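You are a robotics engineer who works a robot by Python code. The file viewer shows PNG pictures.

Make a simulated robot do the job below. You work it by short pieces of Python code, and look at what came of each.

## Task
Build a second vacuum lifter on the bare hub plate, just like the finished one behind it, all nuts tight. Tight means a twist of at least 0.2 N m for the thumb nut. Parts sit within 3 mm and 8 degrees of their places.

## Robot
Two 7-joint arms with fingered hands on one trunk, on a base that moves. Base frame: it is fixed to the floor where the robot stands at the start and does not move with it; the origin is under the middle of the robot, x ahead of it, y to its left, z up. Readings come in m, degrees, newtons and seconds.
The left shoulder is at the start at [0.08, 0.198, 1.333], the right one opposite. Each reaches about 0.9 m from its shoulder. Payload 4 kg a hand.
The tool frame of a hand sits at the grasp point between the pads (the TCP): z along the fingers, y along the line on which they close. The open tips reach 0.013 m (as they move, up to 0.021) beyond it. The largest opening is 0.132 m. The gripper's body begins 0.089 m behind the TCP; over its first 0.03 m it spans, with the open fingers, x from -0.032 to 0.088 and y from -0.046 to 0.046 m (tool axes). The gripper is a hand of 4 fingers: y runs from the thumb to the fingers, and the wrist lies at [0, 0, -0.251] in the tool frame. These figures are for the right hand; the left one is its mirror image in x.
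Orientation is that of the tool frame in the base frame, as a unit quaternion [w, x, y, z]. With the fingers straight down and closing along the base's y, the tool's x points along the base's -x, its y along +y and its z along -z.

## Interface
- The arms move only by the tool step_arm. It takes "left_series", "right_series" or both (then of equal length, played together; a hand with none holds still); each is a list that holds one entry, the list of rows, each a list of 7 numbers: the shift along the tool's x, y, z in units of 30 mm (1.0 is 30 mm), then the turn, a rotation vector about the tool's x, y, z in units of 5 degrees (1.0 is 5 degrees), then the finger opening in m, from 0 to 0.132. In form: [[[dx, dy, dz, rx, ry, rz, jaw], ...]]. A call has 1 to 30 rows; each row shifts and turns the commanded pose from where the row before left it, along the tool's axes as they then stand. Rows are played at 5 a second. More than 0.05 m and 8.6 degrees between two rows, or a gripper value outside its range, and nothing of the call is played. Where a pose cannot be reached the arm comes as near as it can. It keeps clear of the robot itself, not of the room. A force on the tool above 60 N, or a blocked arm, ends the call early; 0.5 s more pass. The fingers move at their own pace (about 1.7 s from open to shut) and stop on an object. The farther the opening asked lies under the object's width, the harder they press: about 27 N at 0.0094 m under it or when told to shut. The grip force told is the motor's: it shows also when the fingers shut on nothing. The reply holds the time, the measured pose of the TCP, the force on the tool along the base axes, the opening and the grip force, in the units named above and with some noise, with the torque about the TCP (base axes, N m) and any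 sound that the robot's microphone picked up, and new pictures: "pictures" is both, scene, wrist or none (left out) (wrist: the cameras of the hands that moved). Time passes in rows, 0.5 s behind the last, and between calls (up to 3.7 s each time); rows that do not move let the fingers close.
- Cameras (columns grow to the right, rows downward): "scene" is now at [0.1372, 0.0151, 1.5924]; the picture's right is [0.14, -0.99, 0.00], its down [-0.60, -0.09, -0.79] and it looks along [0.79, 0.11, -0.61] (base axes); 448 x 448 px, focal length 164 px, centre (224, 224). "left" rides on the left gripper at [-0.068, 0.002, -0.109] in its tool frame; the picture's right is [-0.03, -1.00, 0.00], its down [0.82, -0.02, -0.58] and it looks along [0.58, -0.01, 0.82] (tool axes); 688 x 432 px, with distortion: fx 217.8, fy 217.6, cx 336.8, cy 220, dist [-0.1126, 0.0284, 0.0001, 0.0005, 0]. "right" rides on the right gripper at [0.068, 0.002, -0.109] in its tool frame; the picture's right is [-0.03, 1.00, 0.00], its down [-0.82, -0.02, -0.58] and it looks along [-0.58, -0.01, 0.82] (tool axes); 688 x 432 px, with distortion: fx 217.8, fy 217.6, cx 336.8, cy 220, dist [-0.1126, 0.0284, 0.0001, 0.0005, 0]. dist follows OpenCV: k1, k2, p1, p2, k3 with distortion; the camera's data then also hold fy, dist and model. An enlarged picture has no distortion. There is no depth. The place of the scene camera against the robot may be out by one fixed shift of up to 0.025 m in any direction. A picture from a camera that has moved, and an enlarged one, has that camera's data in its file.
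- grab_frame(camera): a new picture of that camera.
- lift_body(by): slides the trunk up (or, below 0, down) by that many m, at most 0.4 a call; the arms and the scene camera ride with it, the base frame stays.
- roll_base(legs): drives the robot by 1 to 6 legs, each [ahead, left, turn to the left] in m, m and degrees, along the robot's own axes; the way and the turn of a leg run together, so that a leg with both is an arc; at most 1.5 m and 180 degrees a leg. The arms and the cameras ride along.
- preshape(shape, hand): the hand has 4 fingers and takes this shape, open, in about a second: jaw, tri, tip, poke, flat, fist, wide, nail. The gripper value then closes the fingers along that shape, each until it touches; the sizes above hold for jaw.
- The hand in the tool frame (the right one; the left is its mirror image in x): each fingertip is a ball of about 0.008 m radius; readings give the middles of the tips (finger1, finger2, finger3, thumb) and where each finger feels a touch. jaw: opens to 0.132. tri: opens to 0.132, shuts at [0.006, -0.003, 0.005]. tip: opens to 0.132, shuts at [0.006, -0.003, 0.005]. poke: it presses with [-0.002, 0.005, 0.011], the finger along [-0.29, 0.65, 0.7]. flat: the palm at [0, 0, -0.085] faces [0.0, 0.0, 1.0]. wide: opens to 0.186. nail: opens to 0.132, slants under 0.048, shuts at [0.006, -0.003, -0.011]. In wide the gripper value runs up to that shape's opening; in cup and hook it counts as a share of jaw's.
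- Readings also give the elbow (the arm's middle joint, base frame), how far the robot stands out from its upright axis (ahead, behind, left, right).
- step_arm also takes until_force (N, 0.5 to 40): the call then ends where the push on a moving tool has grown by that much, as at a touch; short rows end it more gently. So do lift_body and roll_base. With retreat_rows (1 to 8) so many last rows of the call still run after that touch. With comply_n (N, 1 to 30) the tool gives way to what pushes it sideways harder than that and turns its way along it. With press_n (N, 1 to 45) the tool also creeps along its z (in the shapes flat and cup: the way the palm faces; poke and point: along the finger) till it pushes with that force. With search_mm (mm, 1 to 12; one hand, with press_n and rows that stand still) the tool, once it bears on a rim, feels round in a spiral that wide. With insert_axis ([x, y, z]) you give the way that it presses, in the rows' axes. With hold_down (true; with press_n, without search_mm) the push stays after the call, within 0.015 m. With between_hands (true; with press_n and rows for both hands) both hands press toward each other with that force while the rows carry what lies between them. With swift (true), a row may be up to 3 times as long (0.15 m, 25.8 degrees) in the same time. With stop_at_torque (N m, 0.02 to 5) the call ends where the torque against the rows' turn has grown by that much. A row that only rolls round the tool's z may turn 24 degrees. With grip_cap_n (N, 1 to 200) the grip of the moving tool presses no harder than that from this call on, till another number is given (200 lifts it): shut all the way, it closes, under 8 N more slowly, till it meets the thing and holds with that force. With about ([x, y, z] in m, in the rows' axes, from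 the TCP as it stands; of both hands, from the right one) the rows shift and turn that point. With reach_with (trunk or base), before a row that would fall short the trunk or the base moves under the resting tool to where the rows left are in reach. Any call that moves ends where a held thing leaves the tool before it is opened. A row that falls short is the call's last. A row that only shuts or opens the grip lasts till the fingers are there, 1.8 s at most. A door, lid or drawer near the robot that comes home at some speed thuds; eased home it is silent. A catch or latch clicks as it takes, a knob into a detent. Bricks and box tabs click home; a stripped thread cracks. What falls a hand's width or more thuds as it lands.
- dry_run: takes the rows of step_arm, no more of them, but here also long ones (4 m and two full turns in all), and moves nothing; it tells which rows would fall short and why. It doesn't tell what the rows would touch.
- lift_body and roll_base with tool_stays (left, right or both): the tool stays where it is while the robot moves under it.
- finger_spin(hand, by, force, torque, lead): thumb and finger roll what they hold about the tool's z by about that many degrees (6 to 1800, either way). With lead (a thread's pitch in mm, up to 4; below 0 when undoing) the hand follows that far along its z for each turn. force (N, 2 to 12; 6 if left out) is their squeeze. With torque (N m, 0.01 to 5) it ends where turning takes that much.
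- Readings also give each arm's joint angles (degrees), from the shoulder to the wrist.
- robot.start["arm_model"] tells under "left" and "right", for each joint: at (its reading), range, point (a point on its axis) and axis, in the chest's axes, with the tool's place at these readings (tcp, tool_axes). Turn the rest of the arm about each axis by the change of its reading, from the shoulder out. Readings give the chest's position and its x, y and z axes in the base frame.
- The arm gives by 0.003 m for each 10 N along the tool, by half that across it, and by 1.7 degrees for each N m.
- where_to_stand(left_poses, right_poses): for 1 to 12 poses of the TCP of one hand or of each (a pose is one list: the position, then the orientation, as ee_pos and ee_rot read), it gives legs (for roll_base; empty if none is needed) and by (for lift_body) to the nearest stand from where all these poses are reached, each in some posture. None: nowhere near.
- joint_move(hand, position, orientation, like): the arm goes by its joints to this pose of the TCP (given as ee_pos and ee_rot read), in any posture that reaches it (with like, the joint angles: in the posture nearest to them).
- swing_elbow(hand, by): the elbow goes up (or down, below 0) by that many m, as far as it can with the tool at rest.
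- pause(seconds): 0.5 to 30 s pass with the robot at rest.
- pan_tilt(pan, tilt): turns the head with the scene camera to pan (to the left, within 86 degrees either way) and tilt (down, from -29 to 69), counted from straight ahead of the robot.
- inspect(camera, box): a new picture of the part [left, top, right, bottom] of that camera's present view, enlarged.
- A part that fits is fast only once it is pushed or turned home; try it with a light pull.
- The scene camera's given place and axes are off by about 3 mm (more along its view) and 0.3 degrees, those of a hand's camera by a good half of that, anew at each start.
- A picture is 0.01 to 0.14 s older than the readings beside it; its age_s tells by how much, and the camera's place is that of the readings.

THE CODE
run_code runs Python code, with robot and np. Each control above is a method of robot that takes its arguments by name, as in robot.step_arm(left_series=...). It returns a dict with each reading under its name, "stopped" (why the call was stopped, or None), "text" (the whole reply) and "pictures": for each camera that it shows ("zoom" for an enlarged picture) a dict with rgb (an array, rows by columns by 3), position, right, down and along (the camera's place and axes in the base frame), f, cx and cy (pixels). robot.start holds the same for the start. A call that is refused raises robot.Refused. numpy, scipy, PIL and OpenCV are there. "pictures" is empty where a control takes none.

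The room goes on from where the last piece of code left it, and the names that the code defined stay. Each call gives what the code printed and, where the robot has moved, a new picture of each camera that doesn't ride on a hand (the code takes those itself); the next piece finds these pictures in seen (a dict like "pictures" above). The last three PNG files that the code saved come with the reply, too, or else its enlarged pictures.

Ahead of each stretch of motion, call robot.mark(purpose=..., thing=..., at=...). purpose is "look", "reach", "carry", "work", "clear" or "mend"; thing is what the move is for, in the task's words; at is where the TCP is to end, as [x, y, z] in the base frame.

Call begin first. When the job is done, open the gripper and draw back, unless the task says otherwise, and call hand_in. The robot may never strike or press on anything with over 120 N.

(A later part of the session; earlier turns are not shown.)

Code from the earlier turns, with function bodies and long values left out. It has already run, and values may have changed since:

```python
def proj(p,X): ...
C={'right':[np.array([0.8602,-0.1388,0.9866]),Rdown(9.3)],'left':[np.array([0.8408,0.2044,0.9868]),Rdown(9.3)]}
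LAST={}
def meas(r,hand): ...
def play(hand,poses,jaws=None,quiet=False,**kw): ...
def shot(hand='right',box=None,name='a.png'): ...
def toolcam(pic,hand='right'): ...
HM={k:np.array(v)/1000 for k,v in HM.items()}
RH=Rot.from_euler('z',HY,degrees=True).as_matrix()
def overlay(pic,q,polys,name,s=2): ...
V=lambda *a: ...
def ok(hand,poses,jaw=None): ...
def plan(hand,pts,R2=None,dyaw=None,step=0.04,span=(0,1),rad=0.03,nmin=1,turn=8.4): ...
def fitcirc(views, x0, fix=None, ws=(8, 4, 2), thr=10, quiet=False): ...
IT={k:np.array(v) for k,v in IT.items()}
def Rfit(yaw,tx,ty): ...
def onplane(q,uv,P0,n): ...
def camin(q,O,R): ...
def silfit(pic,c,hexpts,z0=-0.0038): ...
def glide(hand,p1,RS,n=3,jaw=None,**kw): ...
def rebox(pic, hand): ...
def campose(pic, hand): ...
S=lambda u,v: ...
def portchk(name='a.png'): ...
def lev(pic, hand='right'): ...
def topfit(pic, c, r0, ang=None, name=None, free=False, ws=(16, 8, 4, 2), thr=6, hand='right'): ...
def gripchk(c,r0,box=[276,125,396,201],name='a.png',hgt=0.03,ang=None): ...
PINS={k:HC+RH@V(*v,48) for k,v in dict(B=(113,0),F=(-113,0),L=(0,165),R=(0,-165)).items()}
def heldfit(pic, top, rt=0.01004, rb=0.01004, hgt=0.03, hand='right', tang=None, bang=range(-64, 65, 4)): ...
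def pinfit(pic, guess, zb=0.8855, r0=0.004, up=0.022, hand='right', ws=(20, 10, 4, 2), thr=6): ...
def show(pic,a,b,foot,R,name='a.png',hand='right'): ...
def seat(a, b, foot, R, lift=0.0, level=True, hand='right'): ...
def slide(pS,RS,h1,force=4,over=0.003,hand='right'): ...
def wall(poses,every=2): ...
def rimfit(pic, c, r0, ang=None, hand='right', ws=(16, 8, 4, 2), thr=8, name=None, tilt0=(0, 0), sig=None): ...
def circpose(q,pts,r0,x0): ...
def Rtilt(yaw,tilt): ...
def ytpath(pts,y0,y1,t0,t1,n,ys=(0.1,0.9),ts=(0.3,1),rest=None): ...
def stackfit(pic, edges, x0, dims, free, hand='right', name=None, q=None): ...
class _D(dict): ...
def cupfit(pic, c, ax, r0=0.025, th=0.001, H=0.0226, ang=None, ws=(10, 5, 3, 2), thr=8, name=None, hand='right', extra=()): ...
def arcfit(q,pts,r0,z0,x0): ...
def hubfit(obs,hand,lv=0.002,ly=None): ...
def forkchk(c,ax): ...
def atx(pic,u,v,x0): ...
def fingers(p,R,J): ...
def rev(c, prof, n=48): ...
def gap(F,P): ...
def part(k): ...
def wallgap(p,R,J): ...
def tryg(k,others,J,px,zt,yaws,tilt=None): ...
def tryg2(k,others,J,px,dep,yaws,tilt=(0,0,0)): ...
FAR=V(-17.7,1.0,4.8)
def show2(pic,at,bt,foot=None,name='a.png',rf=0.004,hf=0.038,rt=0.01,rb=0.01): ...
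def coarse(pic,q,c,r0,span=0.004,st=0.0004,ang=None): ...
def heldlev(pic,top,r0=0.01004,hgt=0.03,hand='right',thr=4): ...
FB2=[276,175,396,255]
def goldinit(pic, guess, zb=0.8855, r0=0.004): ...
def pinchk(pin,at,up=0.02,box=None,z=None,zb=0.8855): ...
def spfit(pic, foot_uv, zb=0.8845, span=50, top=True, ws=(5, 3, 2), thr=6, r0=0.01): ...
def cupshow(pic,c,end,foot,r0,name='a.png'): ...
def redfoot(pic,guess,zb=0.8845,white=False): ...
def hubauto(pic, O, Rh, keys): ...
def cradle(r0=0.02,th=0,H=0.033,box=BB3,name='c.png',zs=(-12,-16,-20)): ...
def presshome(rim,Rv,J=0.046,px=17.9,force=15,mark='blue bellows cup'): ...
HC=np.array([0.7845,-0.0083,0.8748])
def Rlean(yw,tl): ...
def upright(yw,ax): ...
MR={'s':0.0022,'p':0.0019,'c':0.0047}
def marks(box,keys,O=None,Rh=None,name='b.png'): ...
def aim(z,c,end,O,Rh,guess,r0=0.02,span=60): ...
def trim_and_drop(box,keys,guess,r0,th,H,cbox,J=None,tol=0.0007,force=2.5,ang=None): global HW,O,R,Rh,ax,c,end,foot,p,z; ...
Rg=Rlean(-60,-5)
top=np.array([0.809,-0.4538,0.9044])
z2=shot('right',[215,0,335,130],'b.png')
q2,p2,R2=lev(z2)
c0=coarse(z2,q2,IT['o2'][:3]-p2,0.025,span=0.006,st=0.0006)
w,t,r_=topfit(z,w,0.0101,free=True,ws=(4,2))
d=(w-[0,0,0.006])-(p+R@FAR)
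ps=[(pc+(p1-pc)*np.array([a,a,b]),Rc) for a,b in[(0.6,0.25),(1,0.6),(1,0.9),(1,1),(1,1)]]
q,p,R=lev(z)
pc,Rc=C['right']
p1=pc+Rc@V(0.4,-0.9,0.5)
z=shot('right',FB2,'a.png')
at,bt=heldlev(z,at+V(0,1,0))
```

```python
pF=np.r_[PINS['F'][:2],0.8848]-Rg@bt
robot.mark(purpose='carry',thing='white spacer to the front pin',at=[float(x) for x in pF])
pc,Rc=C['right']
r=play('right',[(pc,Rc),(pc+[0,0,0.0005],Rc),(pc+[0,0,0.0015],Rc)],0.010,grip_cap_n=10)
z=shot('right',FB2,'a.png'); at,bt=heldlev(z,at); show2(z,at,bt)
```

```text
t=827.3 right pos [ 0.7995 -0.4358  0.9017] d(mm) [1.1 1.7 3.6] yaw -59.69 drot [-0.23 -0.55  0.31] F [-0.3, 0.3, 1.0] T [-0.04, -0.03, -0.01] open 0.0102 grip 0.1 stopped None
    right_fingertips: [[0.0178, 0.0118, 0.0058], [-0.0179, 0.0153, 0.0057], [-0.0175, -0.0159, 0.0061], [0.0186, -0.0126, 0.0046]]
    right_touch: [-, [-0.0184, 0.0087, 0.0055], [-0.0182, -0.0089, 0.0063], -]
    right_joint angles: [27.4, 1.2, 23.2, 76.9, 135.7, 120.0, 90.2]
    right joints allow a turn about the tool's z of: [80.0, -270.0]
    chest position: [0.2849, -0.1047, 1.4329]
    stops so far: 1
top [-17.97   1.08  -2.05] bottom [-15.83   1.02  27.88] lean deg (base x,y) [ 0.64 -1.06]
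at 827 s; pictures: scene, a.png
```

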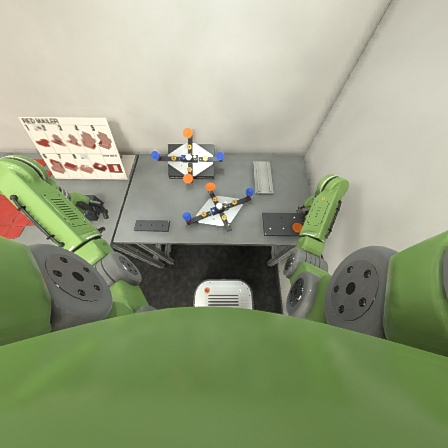

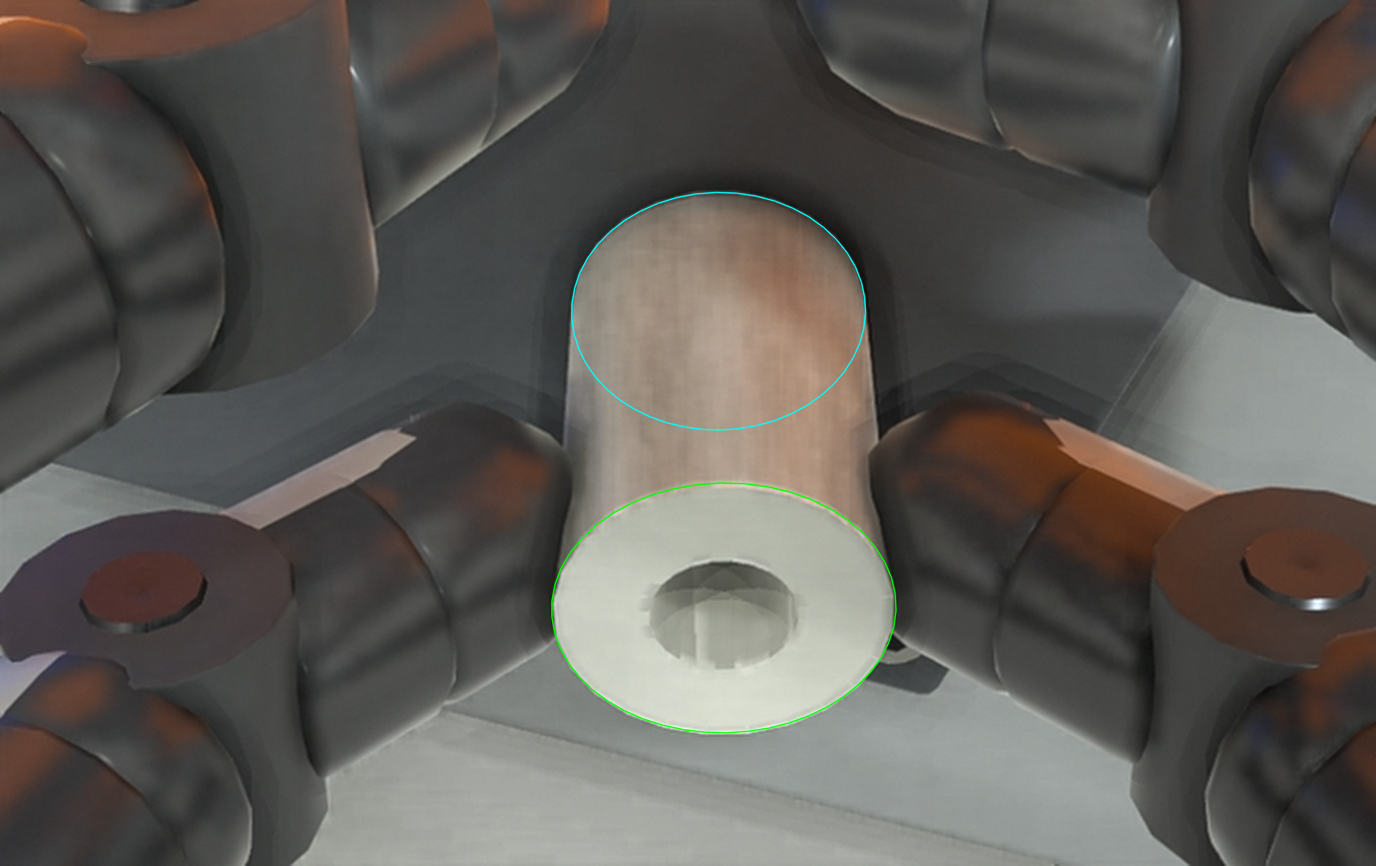

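```python
pc,Rc=C['right']; pm,Rm_=meas(LAST['r'],'right'); off=pm-pc; print(off)
ax_=(bt-at)/np.linalg.norm(bt-at); RS=upright(-60,ax_)
pH=np.r_[PINS['F'][:2],0.9228+0.009]-RS@bt-off*[0,0,1]
ps0=[(pc+[0,0,dz],Rc) for dz in (0.003,0.008,0.016)]
C0=[pc.copy(),Rc.copy()]; C['right']=[ps0[-1][0],Rc]
ps=ps0+plan('right',[pc+[0,0,0.07],pH+[0.004,-0.04,0.02],pH],RS,step=0.035,rad=0.03)
C['right']=C0
print(len(ps),ok('right',ps))
r=play('right',ps+[ps[-1]],0.010)
z=shot('right',[276,150,396,255],'a.png')
```

```text
[0.0011 0.0017 0.0036]
18 True
t=831.6 right pos [ 0.681  -0.054   0.9556] d(mm) [0.7 1.6 0.7] yaw -59.90 drot [-0.26 -0.19  0.1 ] F [-0.1, -0.6, -0.9] T [-0.02, 0.04, -0.03] open 0.0103 grip 0.0 stopped None
    right_fingertips: [[0.0178, 0.0118, 0.0058], [-0.0178, 0.0149, 0.0056], [-0.0176, -0.0144, 0.0049], [0.0186, -0.0126, 0.0046]]
    right_touch: [-, [-0.0184, 0.009, 0.0057], [-0.018, -0.0092, 0.0057], -]
    right_joint angles: [-32.8, -5.0, 25.0, 93.3, 112.7, 150.9, 127.5]
    right joints allow a turn about the tool's z of: [50.0, -320.0]
    chest position: [0.2845, -0.1041, 1.4329]
    stops so far: 1
at 832 s; pictures: scene, a.png
```

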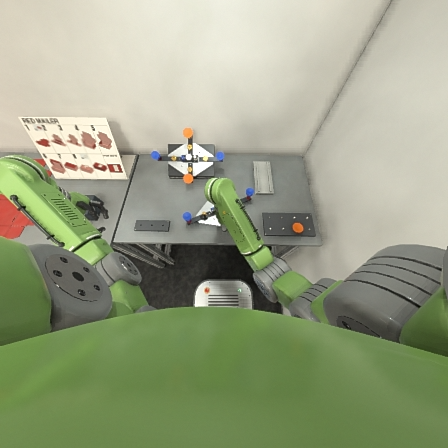

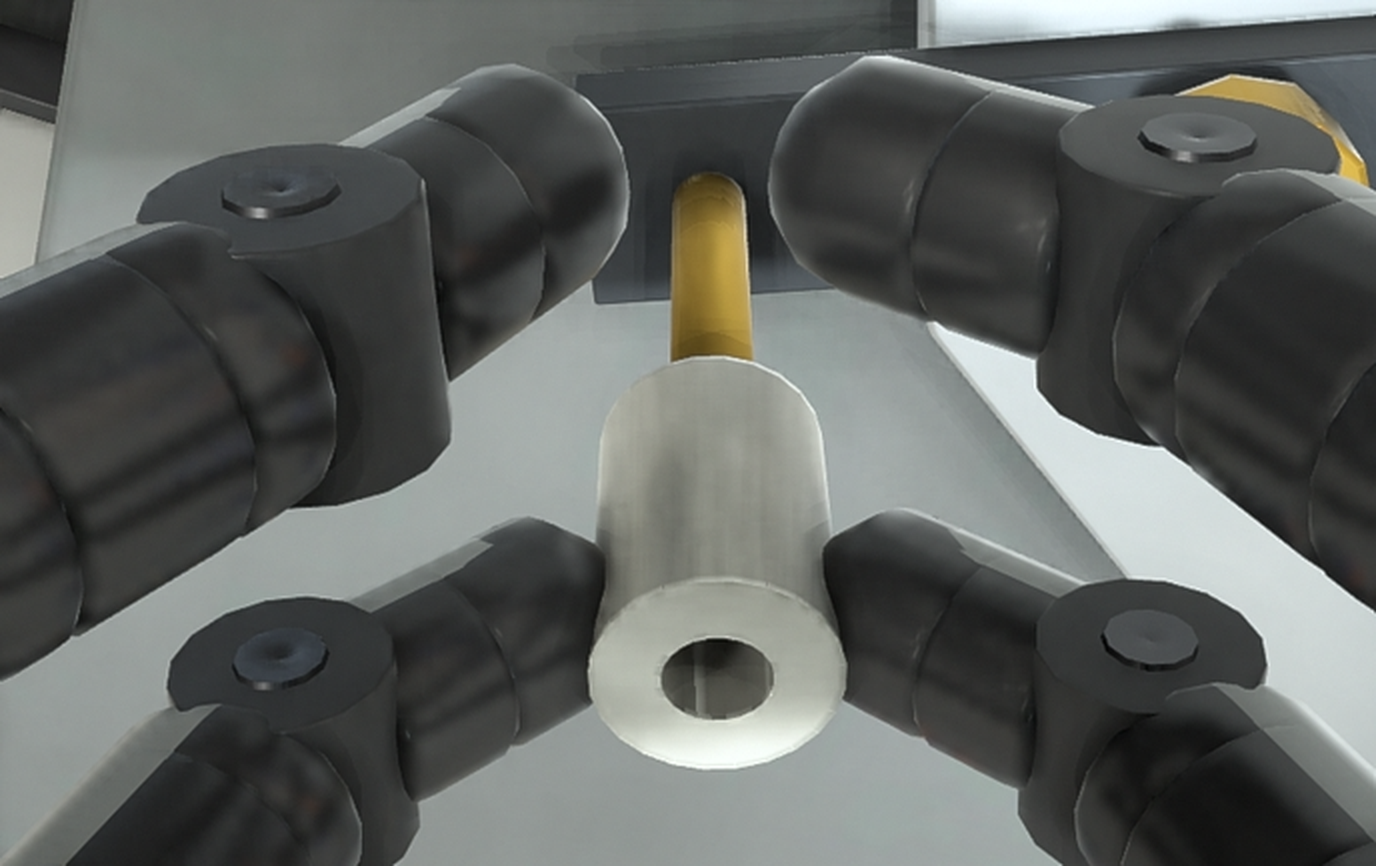

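```python
z,at,bt,foot,p,R=pinchk(PINS['F'],at,up=0.02,z=z,zb=0.8848)
z_,at_,bt_,foot_,p_,R_=pinchk(PINS['F'],at,up=0.02,z=shot('right',[296,165,376,245],'b.png'),zb=0.8848)
O,Rh,pp,RR=marks([340,20,600,260],['scrFL'] if False else [k for k in HM][:0] or [],None,None) if False else (None,)*4
print(HM.keys())
y=shot('right',None,'c.png')
```

```text
top [-18.82   1.25  -1.33] bottom [-16.35   1.14  28.57] lean deg (base x,y) [-0.3   0.31]
pin foot world [ 0.6901 -0.0671  0.8848] tool [-11.61   1.2   71.97] median px 0.23 51
bottom to pin top (mm) [-0.62  1.34 -5.63]
top [-18.82   1.29  -1.38] bottom [-16.38   1.18  28.52] lean deg (base x,y) [-0.27  0.25]
pin foot world [ 0.6902 -0.0669  0.8848] tool [-11.55   1.31  71.86] median px 0.22 51
bottom to pin top (mm) [-0.6   1.47 -5.59]
dict_keys(['cL', 'cR', 'pL', 'pR', 'sL', 'sR', 'pB', 'pF', 'sB', 'sF', 'scrB', 'scrF', 'kBL', 'kBR', 'kFL', 'kFR', 'kLB', 'kLF', 'kRB', 'kRF', 'tL', 'nl', 'nr', 'blue', 'white', 'mid', 'fl', 'fr'])
at 832 s; pictures: b.png, a.png, c.png
```

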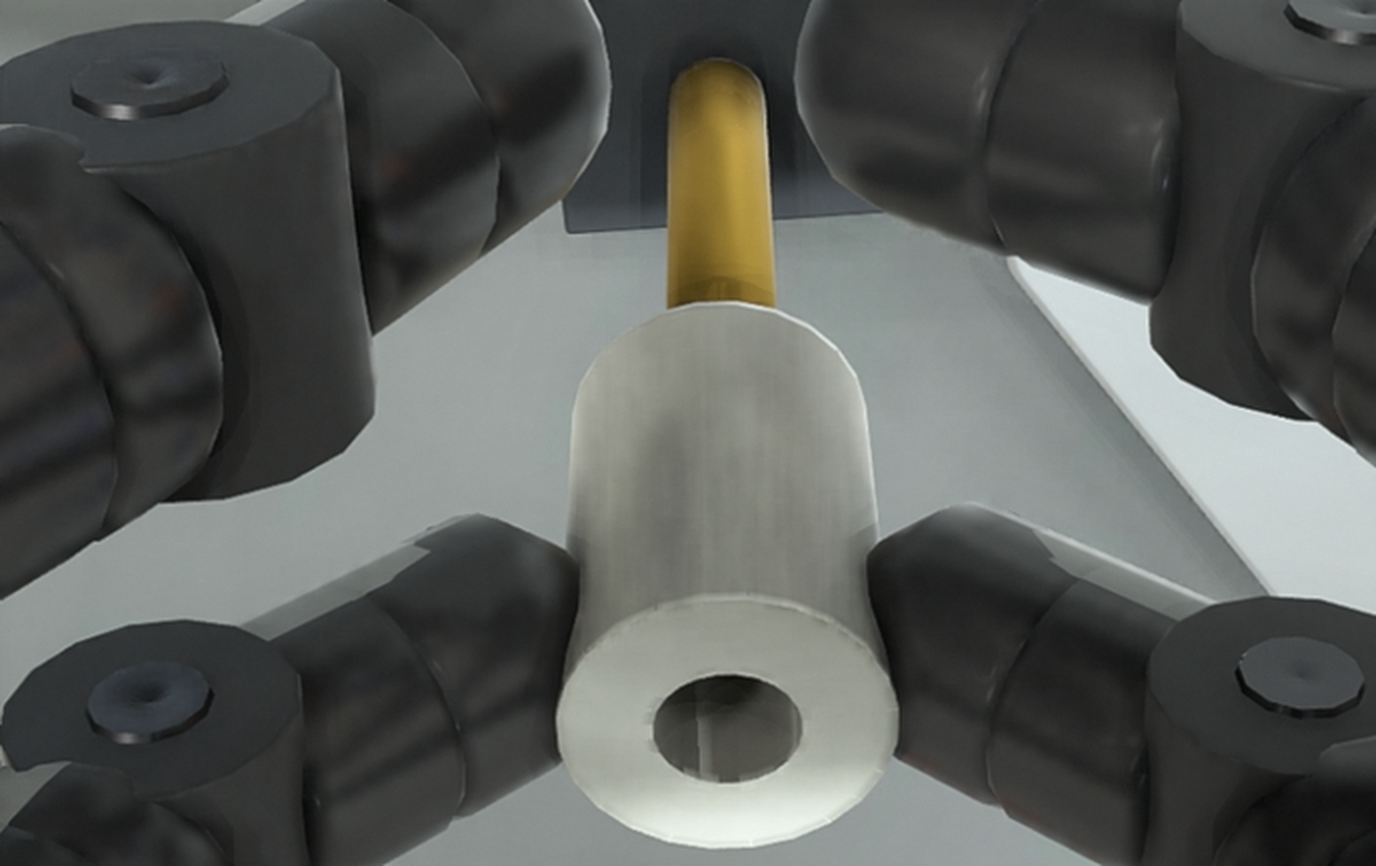

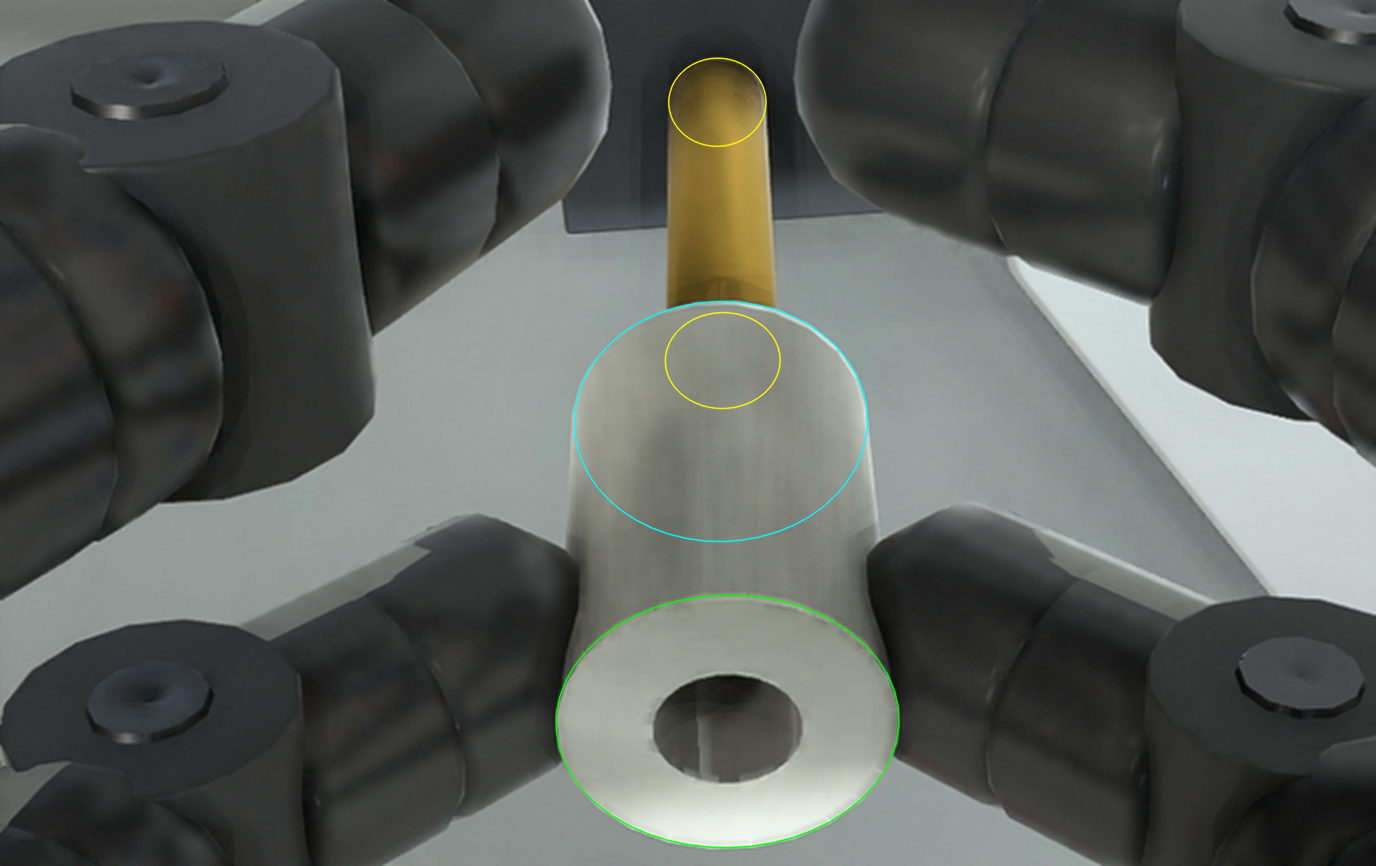

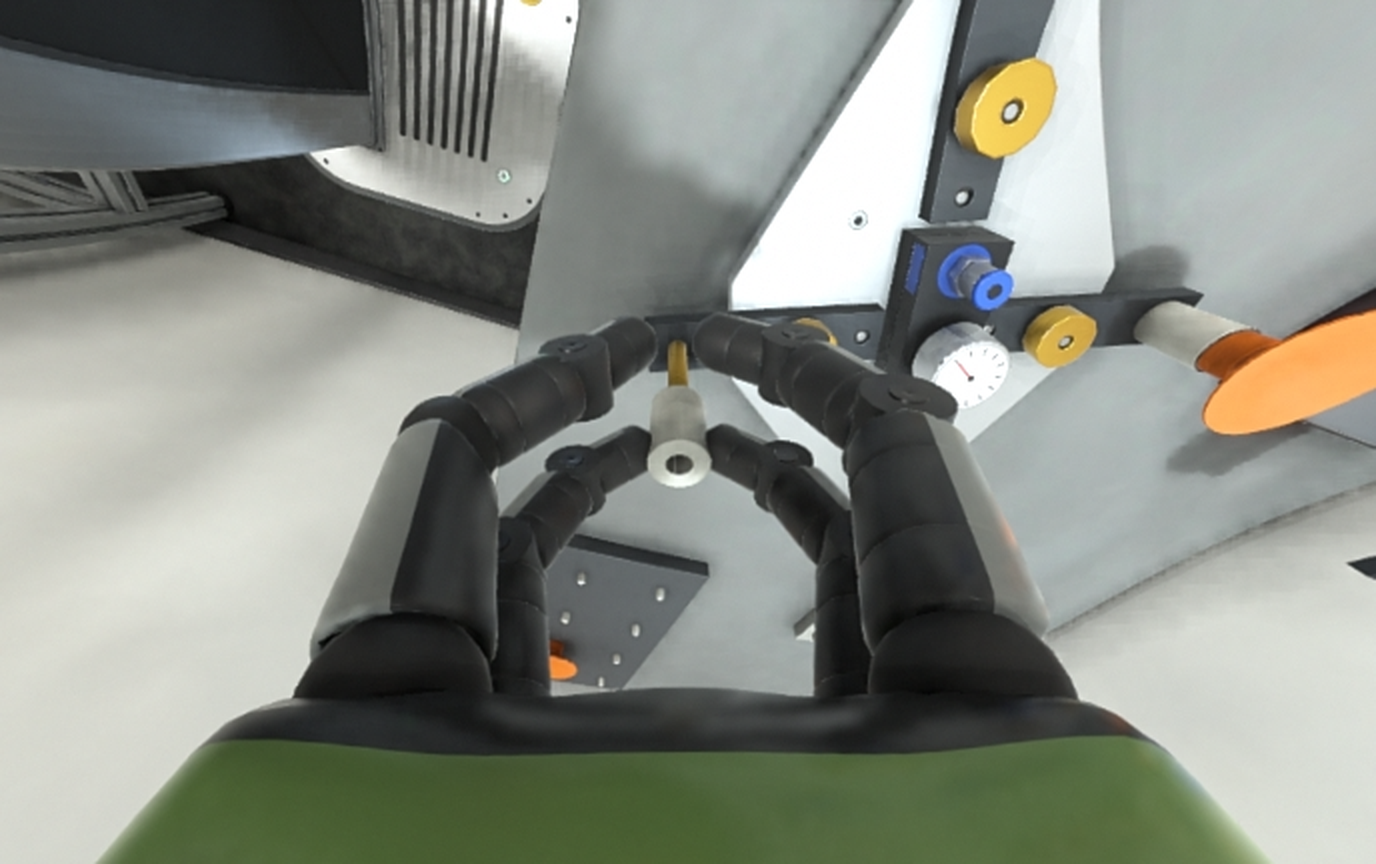

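```python
print({k:(np.array(HM[k])*1000).round(1) for k in HM}, MR)
FBX=[385,30,565,200]
yy=shot('right',FBX,'b.png'); p_,R_=campose(yy,'right')
qq=camin(toolcam(yy),R_.T@(HC-p_),R_.T@RH)
for k in ['sL','pL','pF','sB','scrF','scrB','pB']: print(k,proj(qq,np.array(HM[k]))[0].round(0))
overlay(yy,qq,[([HM[k]],(255,0,0)) for k in ['sL','pL','pF','sB','scrF','scrB']],'b.png')
```

```text
{'cL': array([ 0. , 17. ,  9.1]), 'cR': array([  0. , -17. ,   9.1]), 'pL': array([ 0. , 57. ,  8.1]), 'pR': array([  0. , -57. ,   8.1]), 'sL': array([ 0., 85., 22.]), 'sR': array([  0., -85.,  22.]), 'pB': array([30. ,  0. ,  8.1]), 'pF': array([-30. ,   0. ,   8.1]), 'sB': array([58.,  0., 22.]), 'sF': array([-58.,   0.,  22.]), 'scrB': array([ 36., -48.,   0.]), 'scrF': array([-36.,  48.,   0.]), 'kBL': array([87.4, 24. ,  0. ]), 'kBR': array([ 87.4, -24. ,   0. ]), 'kFL': array([-87.4,  24. ,   0. ]), 'kFR': array([-87.4, -24. ,   0. ]), 'kLB': array([ 21. , 124.3,   0. ]), 'kLF': array([-21. , 124.3,   0. ]), 'kRB': array([  21. , -124.3,    0. ]), 'kRF': array([ -21. , -124.3,    0. ]), 'tL': array([ -1., 164.,  48.]), 'nl': array([-17.,  44.,  22.]), 'nr': array([17., 44., 22.]), 'blue': array([ 0. , 33.3, 22. ]), 'white': array([  0. , -33.3,  22. ]), 'mid': array([ 0.,  0., 22.]), 'fl': array([-17., -44.,  22.]), 'fr': array([ 17., -44.,  22.])} {'s': 0.0022, 'p': 0.0019, 'c': 0.0047}
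sL [416.  74.]
pL [346. 189.]
pF [214. 363.]
sB [476. 362.]
scrF [215. 225.]
scrB [334. 440.]
pB [373. 351.]
at 832 s; pictures: b.png
```

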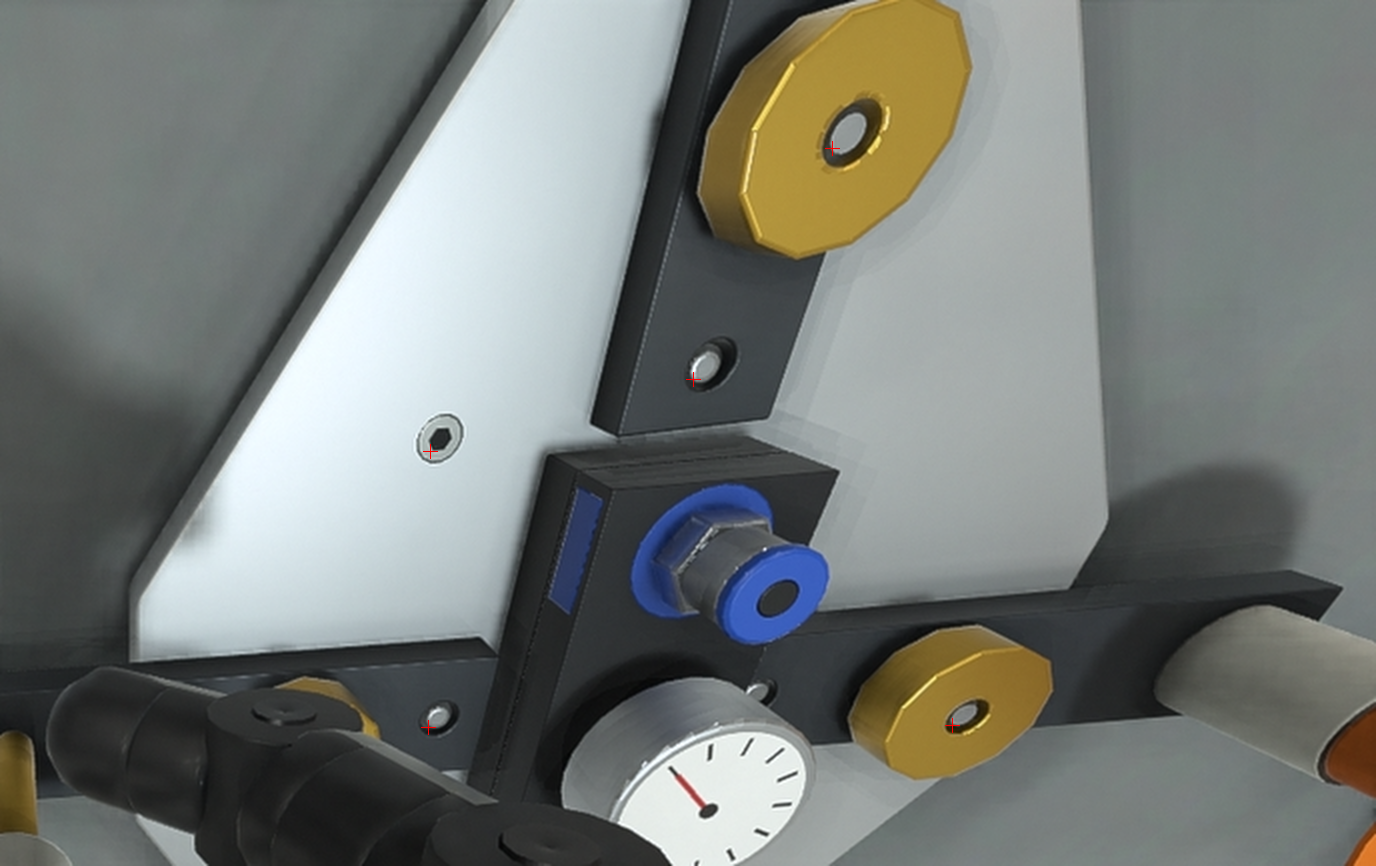

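```python
obs=[(yy,HM['sL'],849,131),(yy,HM['pL'],706,364),(yy,HM['pF'],437,716),(yy,HM['sB'],964,713),(yy,HM['scrF'],440,438)]
O,Rh=hubfit(obs,'right')
FK=['sL','pL','pF','sB','scrF']
O,Rh,p,R=marks(FBX,FK,p_+R_@O,R_@Rh)
zb=(p+R@(O+Rh@V(-113,0,10)))[2]; print('bar top',zb)
z,at,bt,foot,p,R=pinchk(PINS['F'],at,up=0.02,z=z_,zb=zb)
print('foot in hub',Rh.T@(R.T@foot-O)*1000)
HWF=(p+R@O,R@Rh)
```

```text
hub world [ 0.7851 -0.0059  0.8739] yaw,tilt [33.32  0.02  0.01] rms 0.36
hub world [ 0.7852 -0.0062  0.8737] yaw,tilt [33.21  0.01  0.01] rms 0.32
bar top 0.8837192799002748
top [-18.82   1.29  -1.38] bottom [-16.38   1.18  28.52] lean deg (base x,y) [-0.27  0.25]
pin foot world [ 0.6904 -0.0673  0.8837] tool [-11.99   1.31  72.98] median px 0.22 51
bottom to pin top (mm) [-0.33  1.01 -6.67]
foot in hub [-112.7693    0.7043    9.9999]
at 832 s; pictures: b.png, a.png
```

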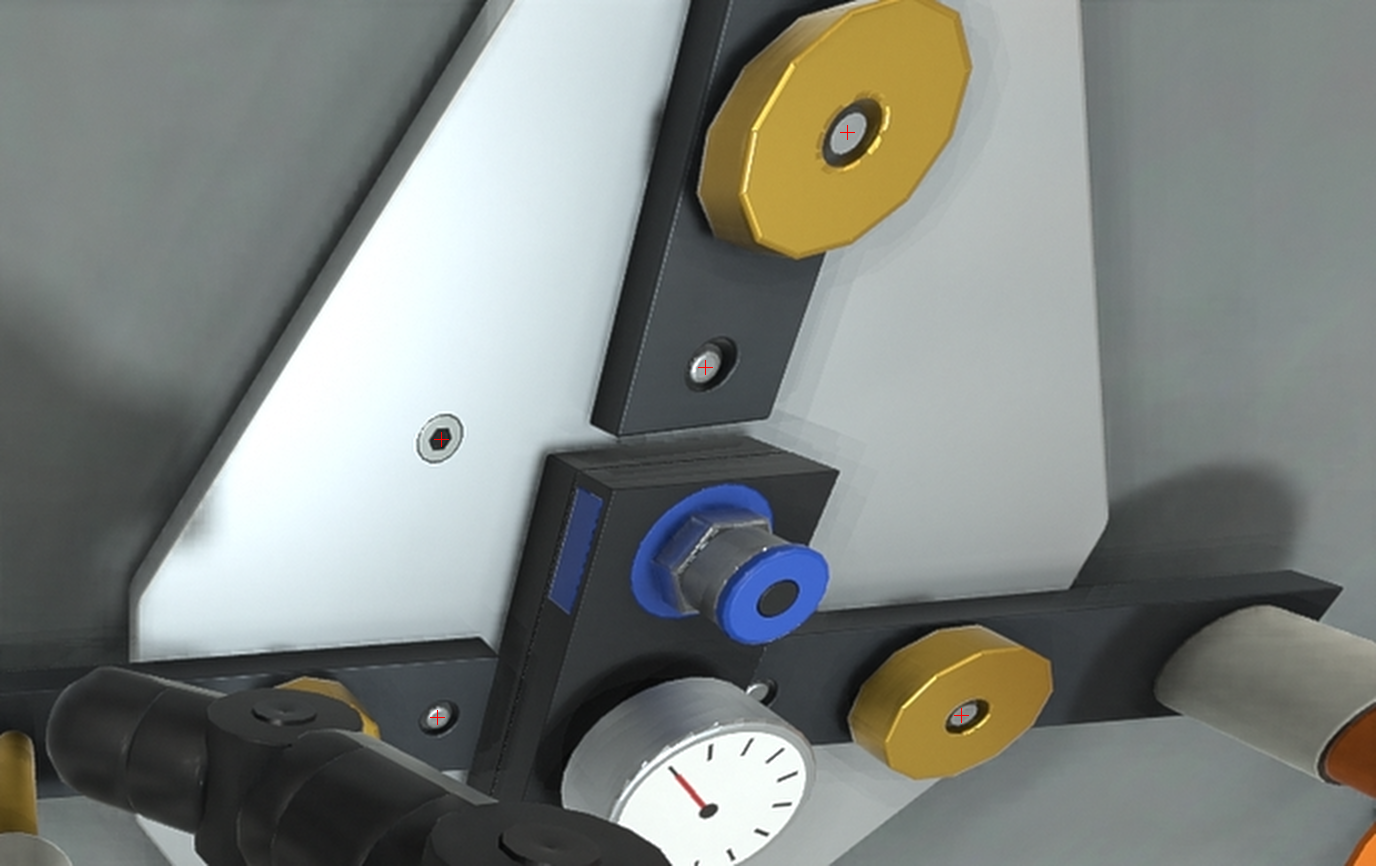

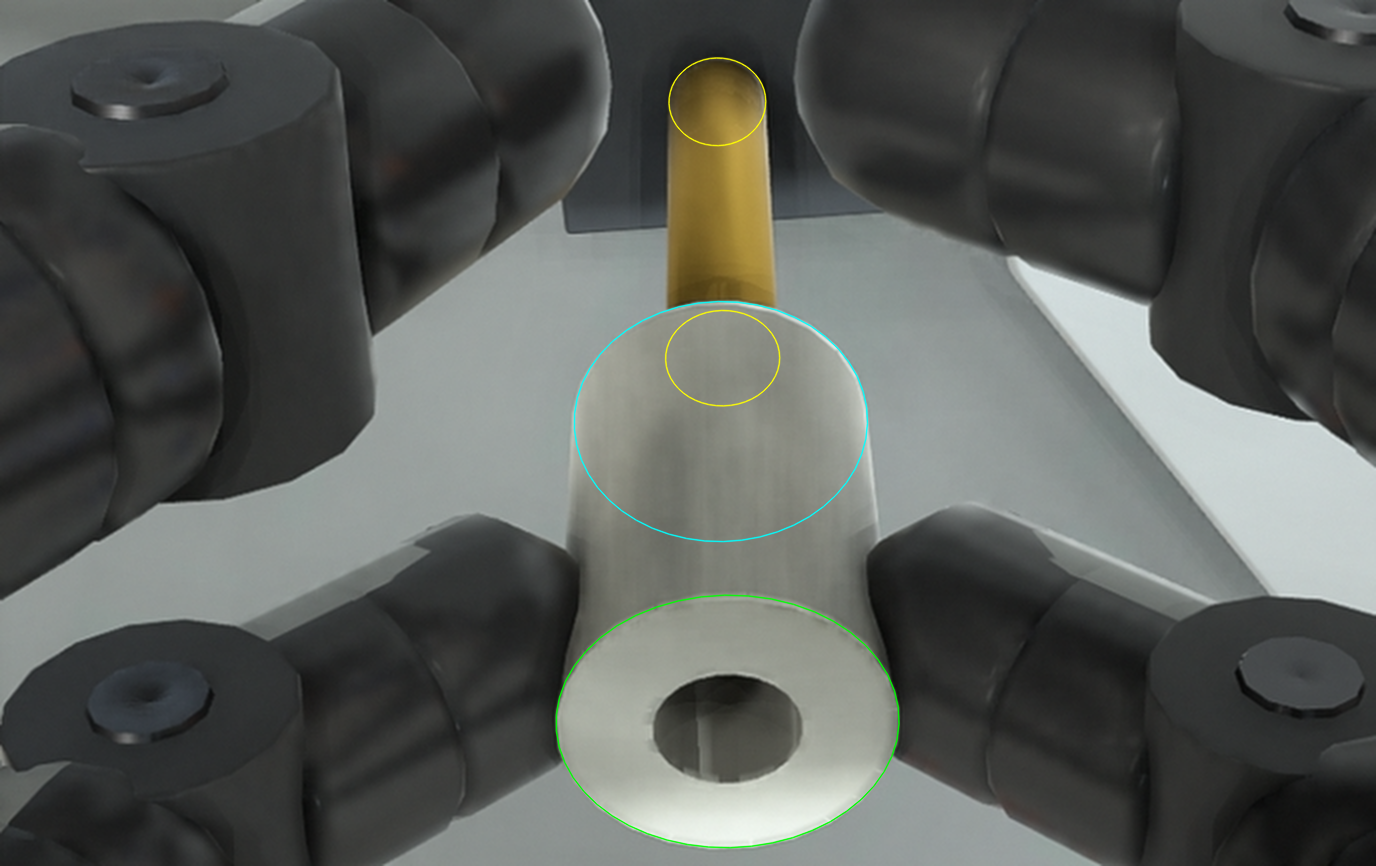

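```python
d=foot+[0,0,0.038]-R@bt
pc,Rc=C['right']; p1=pc+np.r_[d[:2]*0.7,d[2]+0.003]
r=play('right',[((pc+p1)/2,Rc),(p1,Rc),(p1,Rc)],0.010)
O,Rh,p,R=marks(FBX,FK,*HWF); zb=(p+R@(O+Rh@V(-113,0,10)))[2]
z,at,bt,foot,p,R=pinchk(PINS['F']+[0,0.003,0],at,up=0.02,z=shot('right',[296,165,376,245],'a.png'),zb=zb)
```

```text
t=833.5 right pos [ 0.6802 -0.0532  0.9525] d(mm) [0.1 1.7 1.3] yaw -59.90 drot [-0.26 -0.19  0.1 ] F [0.1, -0.9, -0.5] T [-0.01, -0.02, 0.0] open 0.0102 grip 0.0 stopped None
    right_fingertips: [[0.0178, 0.0118, 0.0058], [-0.0181, 0.0141, 0.0049], [-0.0179, -0.0139, 0.0062], [0.0186, -0.0126, 0.0046]]
    right_touch: [-, [-0.0183, 0.0097, 0.0041], [-0.0177, -0.0086, 0.0064], -]
    right_joint angles: [-32.8, -4.7, 24.0, 93.6, 113.7, 149.8, 128.5]
    right joints allow a turn about the tool's z of: [50.0, -320.0]
    chest position: [0.2847, -0.1039, 1.4329]
    stops so far: 1
hub world [ 0.786  -0.0069  0.8753] yaw,tilt [33.34  0.01 -0.01] rms 0.37
top [-18.8    1.02  -1.39] bottom [-16.37   1.06  28.51] lean deg (base x,y) [0.11 0.43]
pin foot world [ 0.6912 -0.0681  0.8852] tool [-12.46   1.23  69.04] median px 0.22 51
bottom to pin top (mm) [-0.14  0.88 -2.71]
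at 833 s; pictures: scene, b.png, a.png
```

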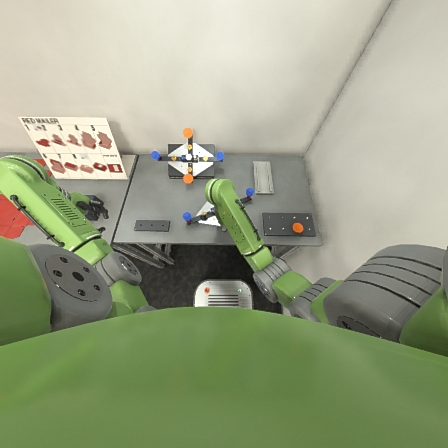

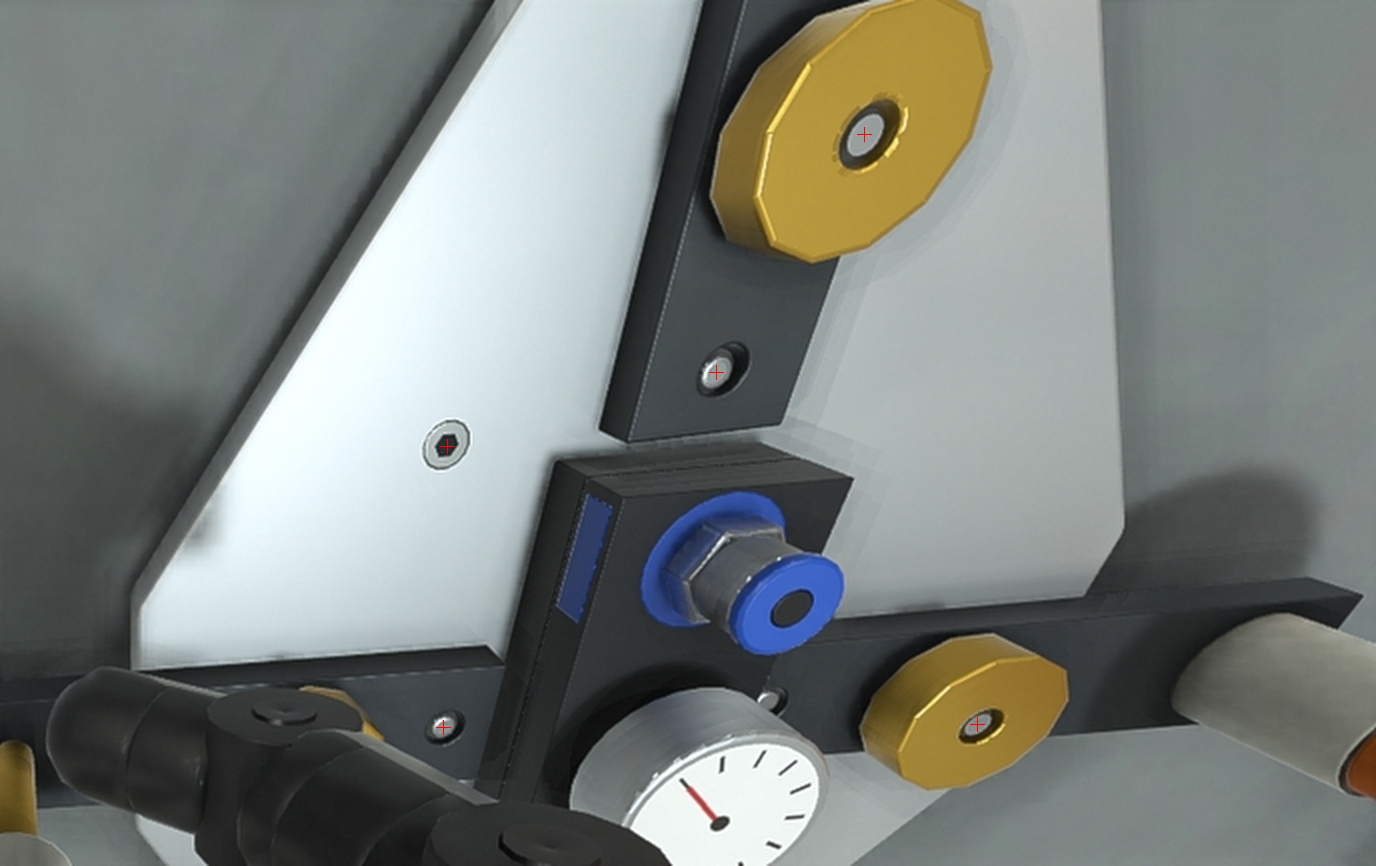

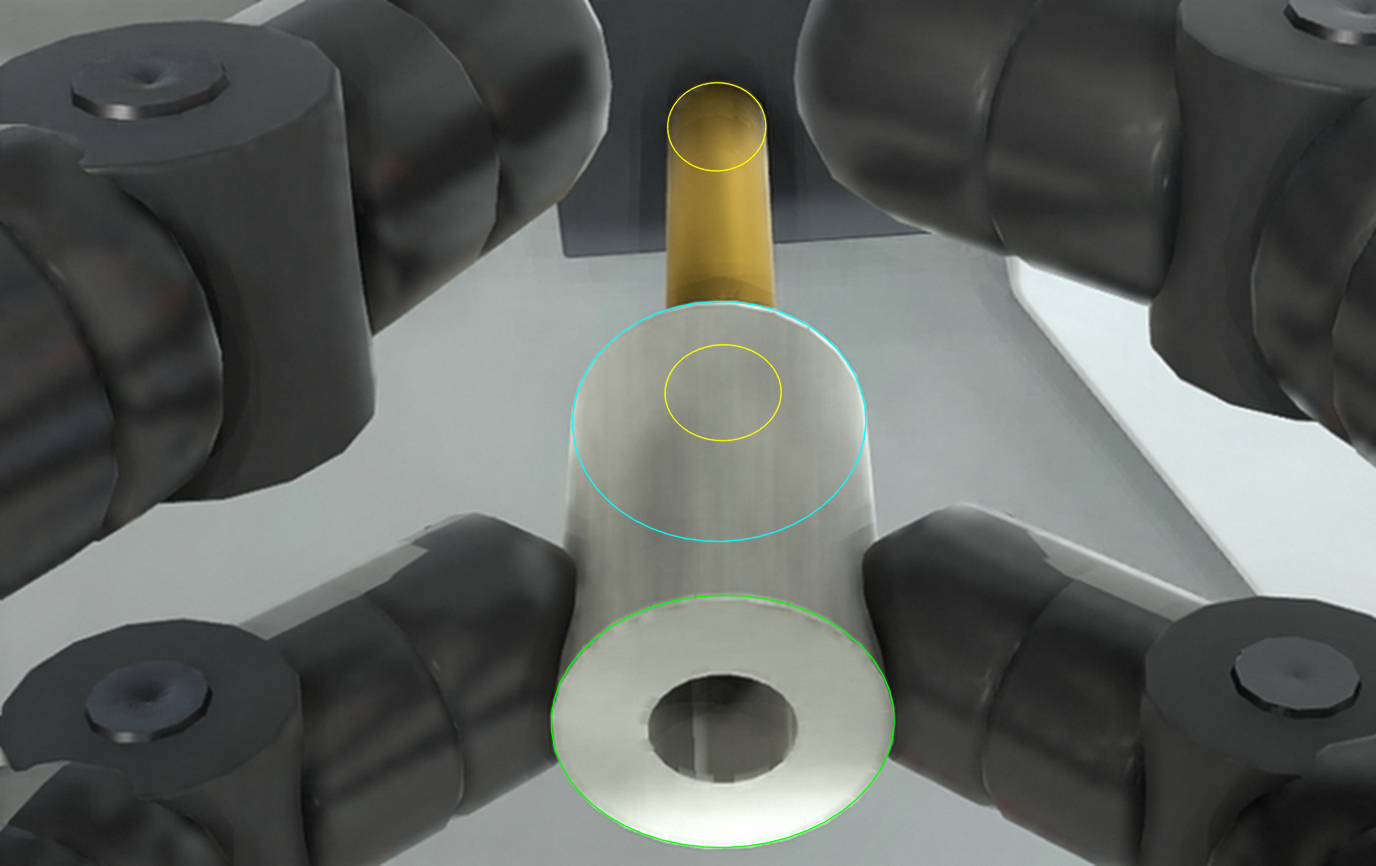

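```python
d=foot-R@bt
pc,Rc=C['right']; pS=pc+np.r_[d[:2]*0.8,d[2]]
r=slide(pS,Rc,0.040)
z=shot('right',[276,150,396,255],'a.png')
```

```text
t=835.2 right pos [ 0.6824 -0.0532  0.9495] d(mm) [ 2.5  1.  43. ] yaw -59.90 drot [-0.36 -0.14  0.1 ] F [-0.3, -0.9, -0.7] T [0.0, 0.01, -0.03] open 0.0102 grip 0.2 stopped stopped in row 6 (right hand): the force on the tool changed by as much as was asked; the commanded pose now lies on the row's line, as far along as the tool got
    right_fingertips: [[0.0178, 0.0118, 0.0058], [-0.0181, 0.0141, 0.0049], [-0.0178, -0.0141, 0.0052], [0.0186, -0.0126, 0.0046]]
    right_touch: [-, [-0.018, 0.0088, 0.0048], [-0.0184, -0.0089, 0.0049], -]
    right_joint angles: [-33.0, -4.3, 23.1, 93.6, 114.4, 148.9, 129.5]
    right joints allow a turn about the tool's z of: [50.0, -320.0]
    chest position: [0.2859, -0.1049, 1.4327]
    stops so far: 1
    stopped in row 6 (right hand): the force on the tool changed by as much as was asked; the commanded pose now lies on the row's line, as far along as the tool got
went down 3.0 of 40.7
at 835 s; pictures: scene, a.png
```

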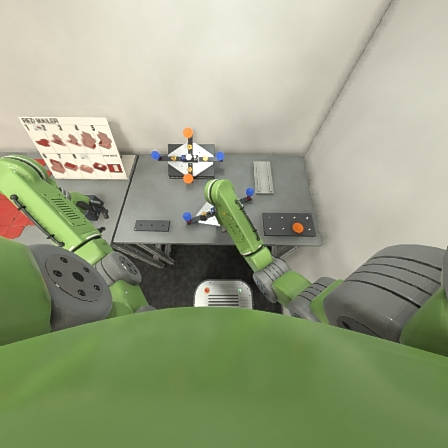

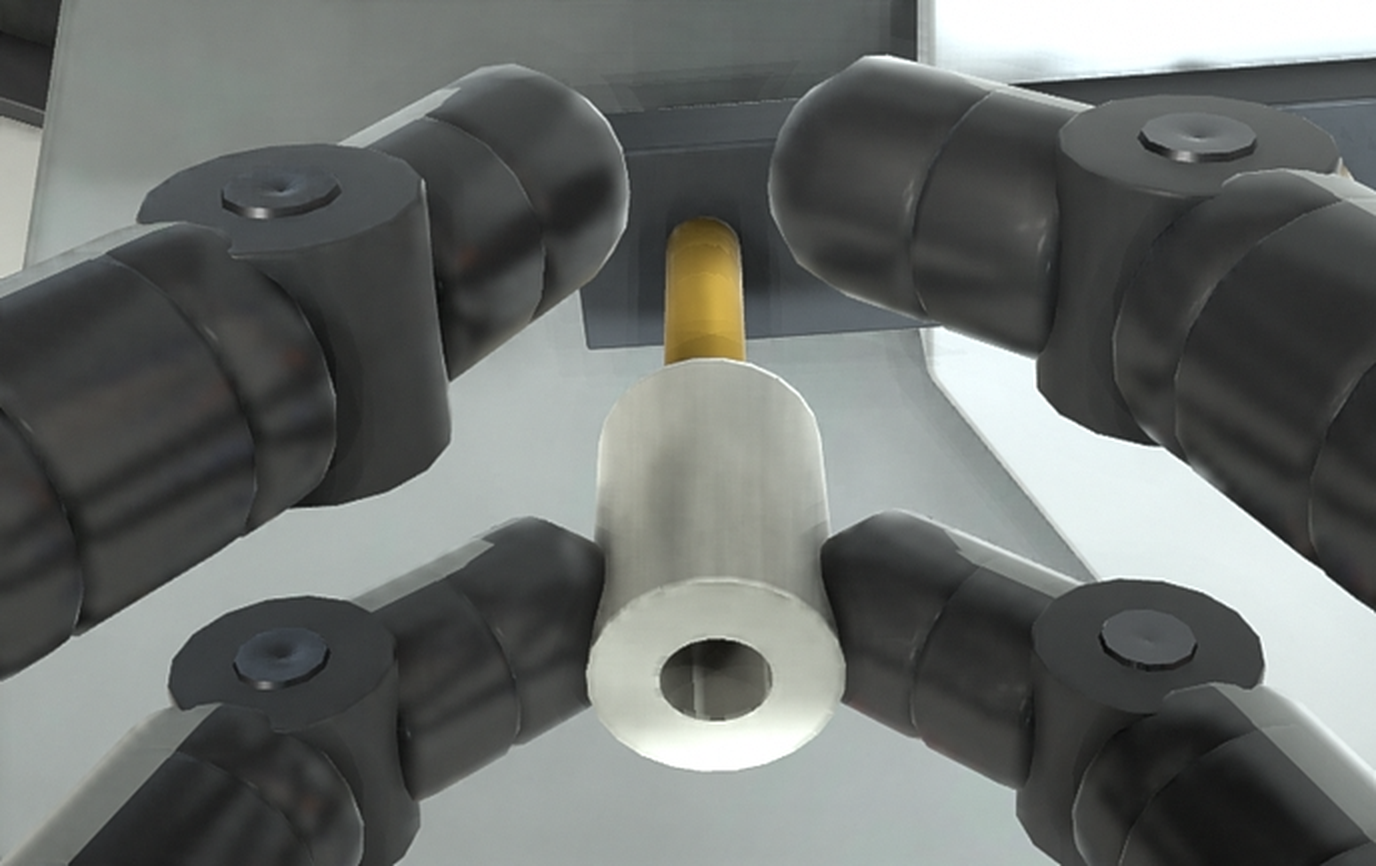

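```python
O,Rh,p,R=marks(FBX,FK,*HWF); zb=(p+R@(O+Rh@V(-113,0,10)))[2]
z,at,bt,foot,p,R=pinchk(PINS['F']+[0,0.003,0],at,up=0.018,z=shot('right',[296,165,376,245],'a.png'),zb=zb)
print('in tool',R.T@(foot+[0,0,0.038]-R@bt)*1000,'foot in hub',Rh.T@(R.T@foot-O)*1000)
# the bore's top as an independent check of the spacer's place
q,p,R=lev(z); b_=fitcirc([(z,q,None)],np.r_[R@at,0.0046],fix={2:1e-7},ws=(6,3,2),thr=4,quiet=True); print(R.T@b_[:3]*1000,b_[3]*1000)
```

```text
hub world [ 0.7846 -0.0083  0.8757] yaw,tilt [33.03  0.   -0.01] rms 0.34
top [-18.5    1.16  -1.91] bottom [-16.31   0.99  28.01] lean deg (base x,y) [-0.09 -0.17]
pin foot world [ 0.69   -0.0693  0.8857] tool [-14.28   0.52  66.16] median px 0.2 51
bottom to pin top (mm) [ 0.11 -0.91 -0.2 ]
in tool [-0.8259 -0.3661  0.2578] foot in hub [-112.5594    0.4622   10.    ]
[-18.7087   1.182   -1.8919] 4.342283847821382
at 835 s; pictures: b.png, a.png
```

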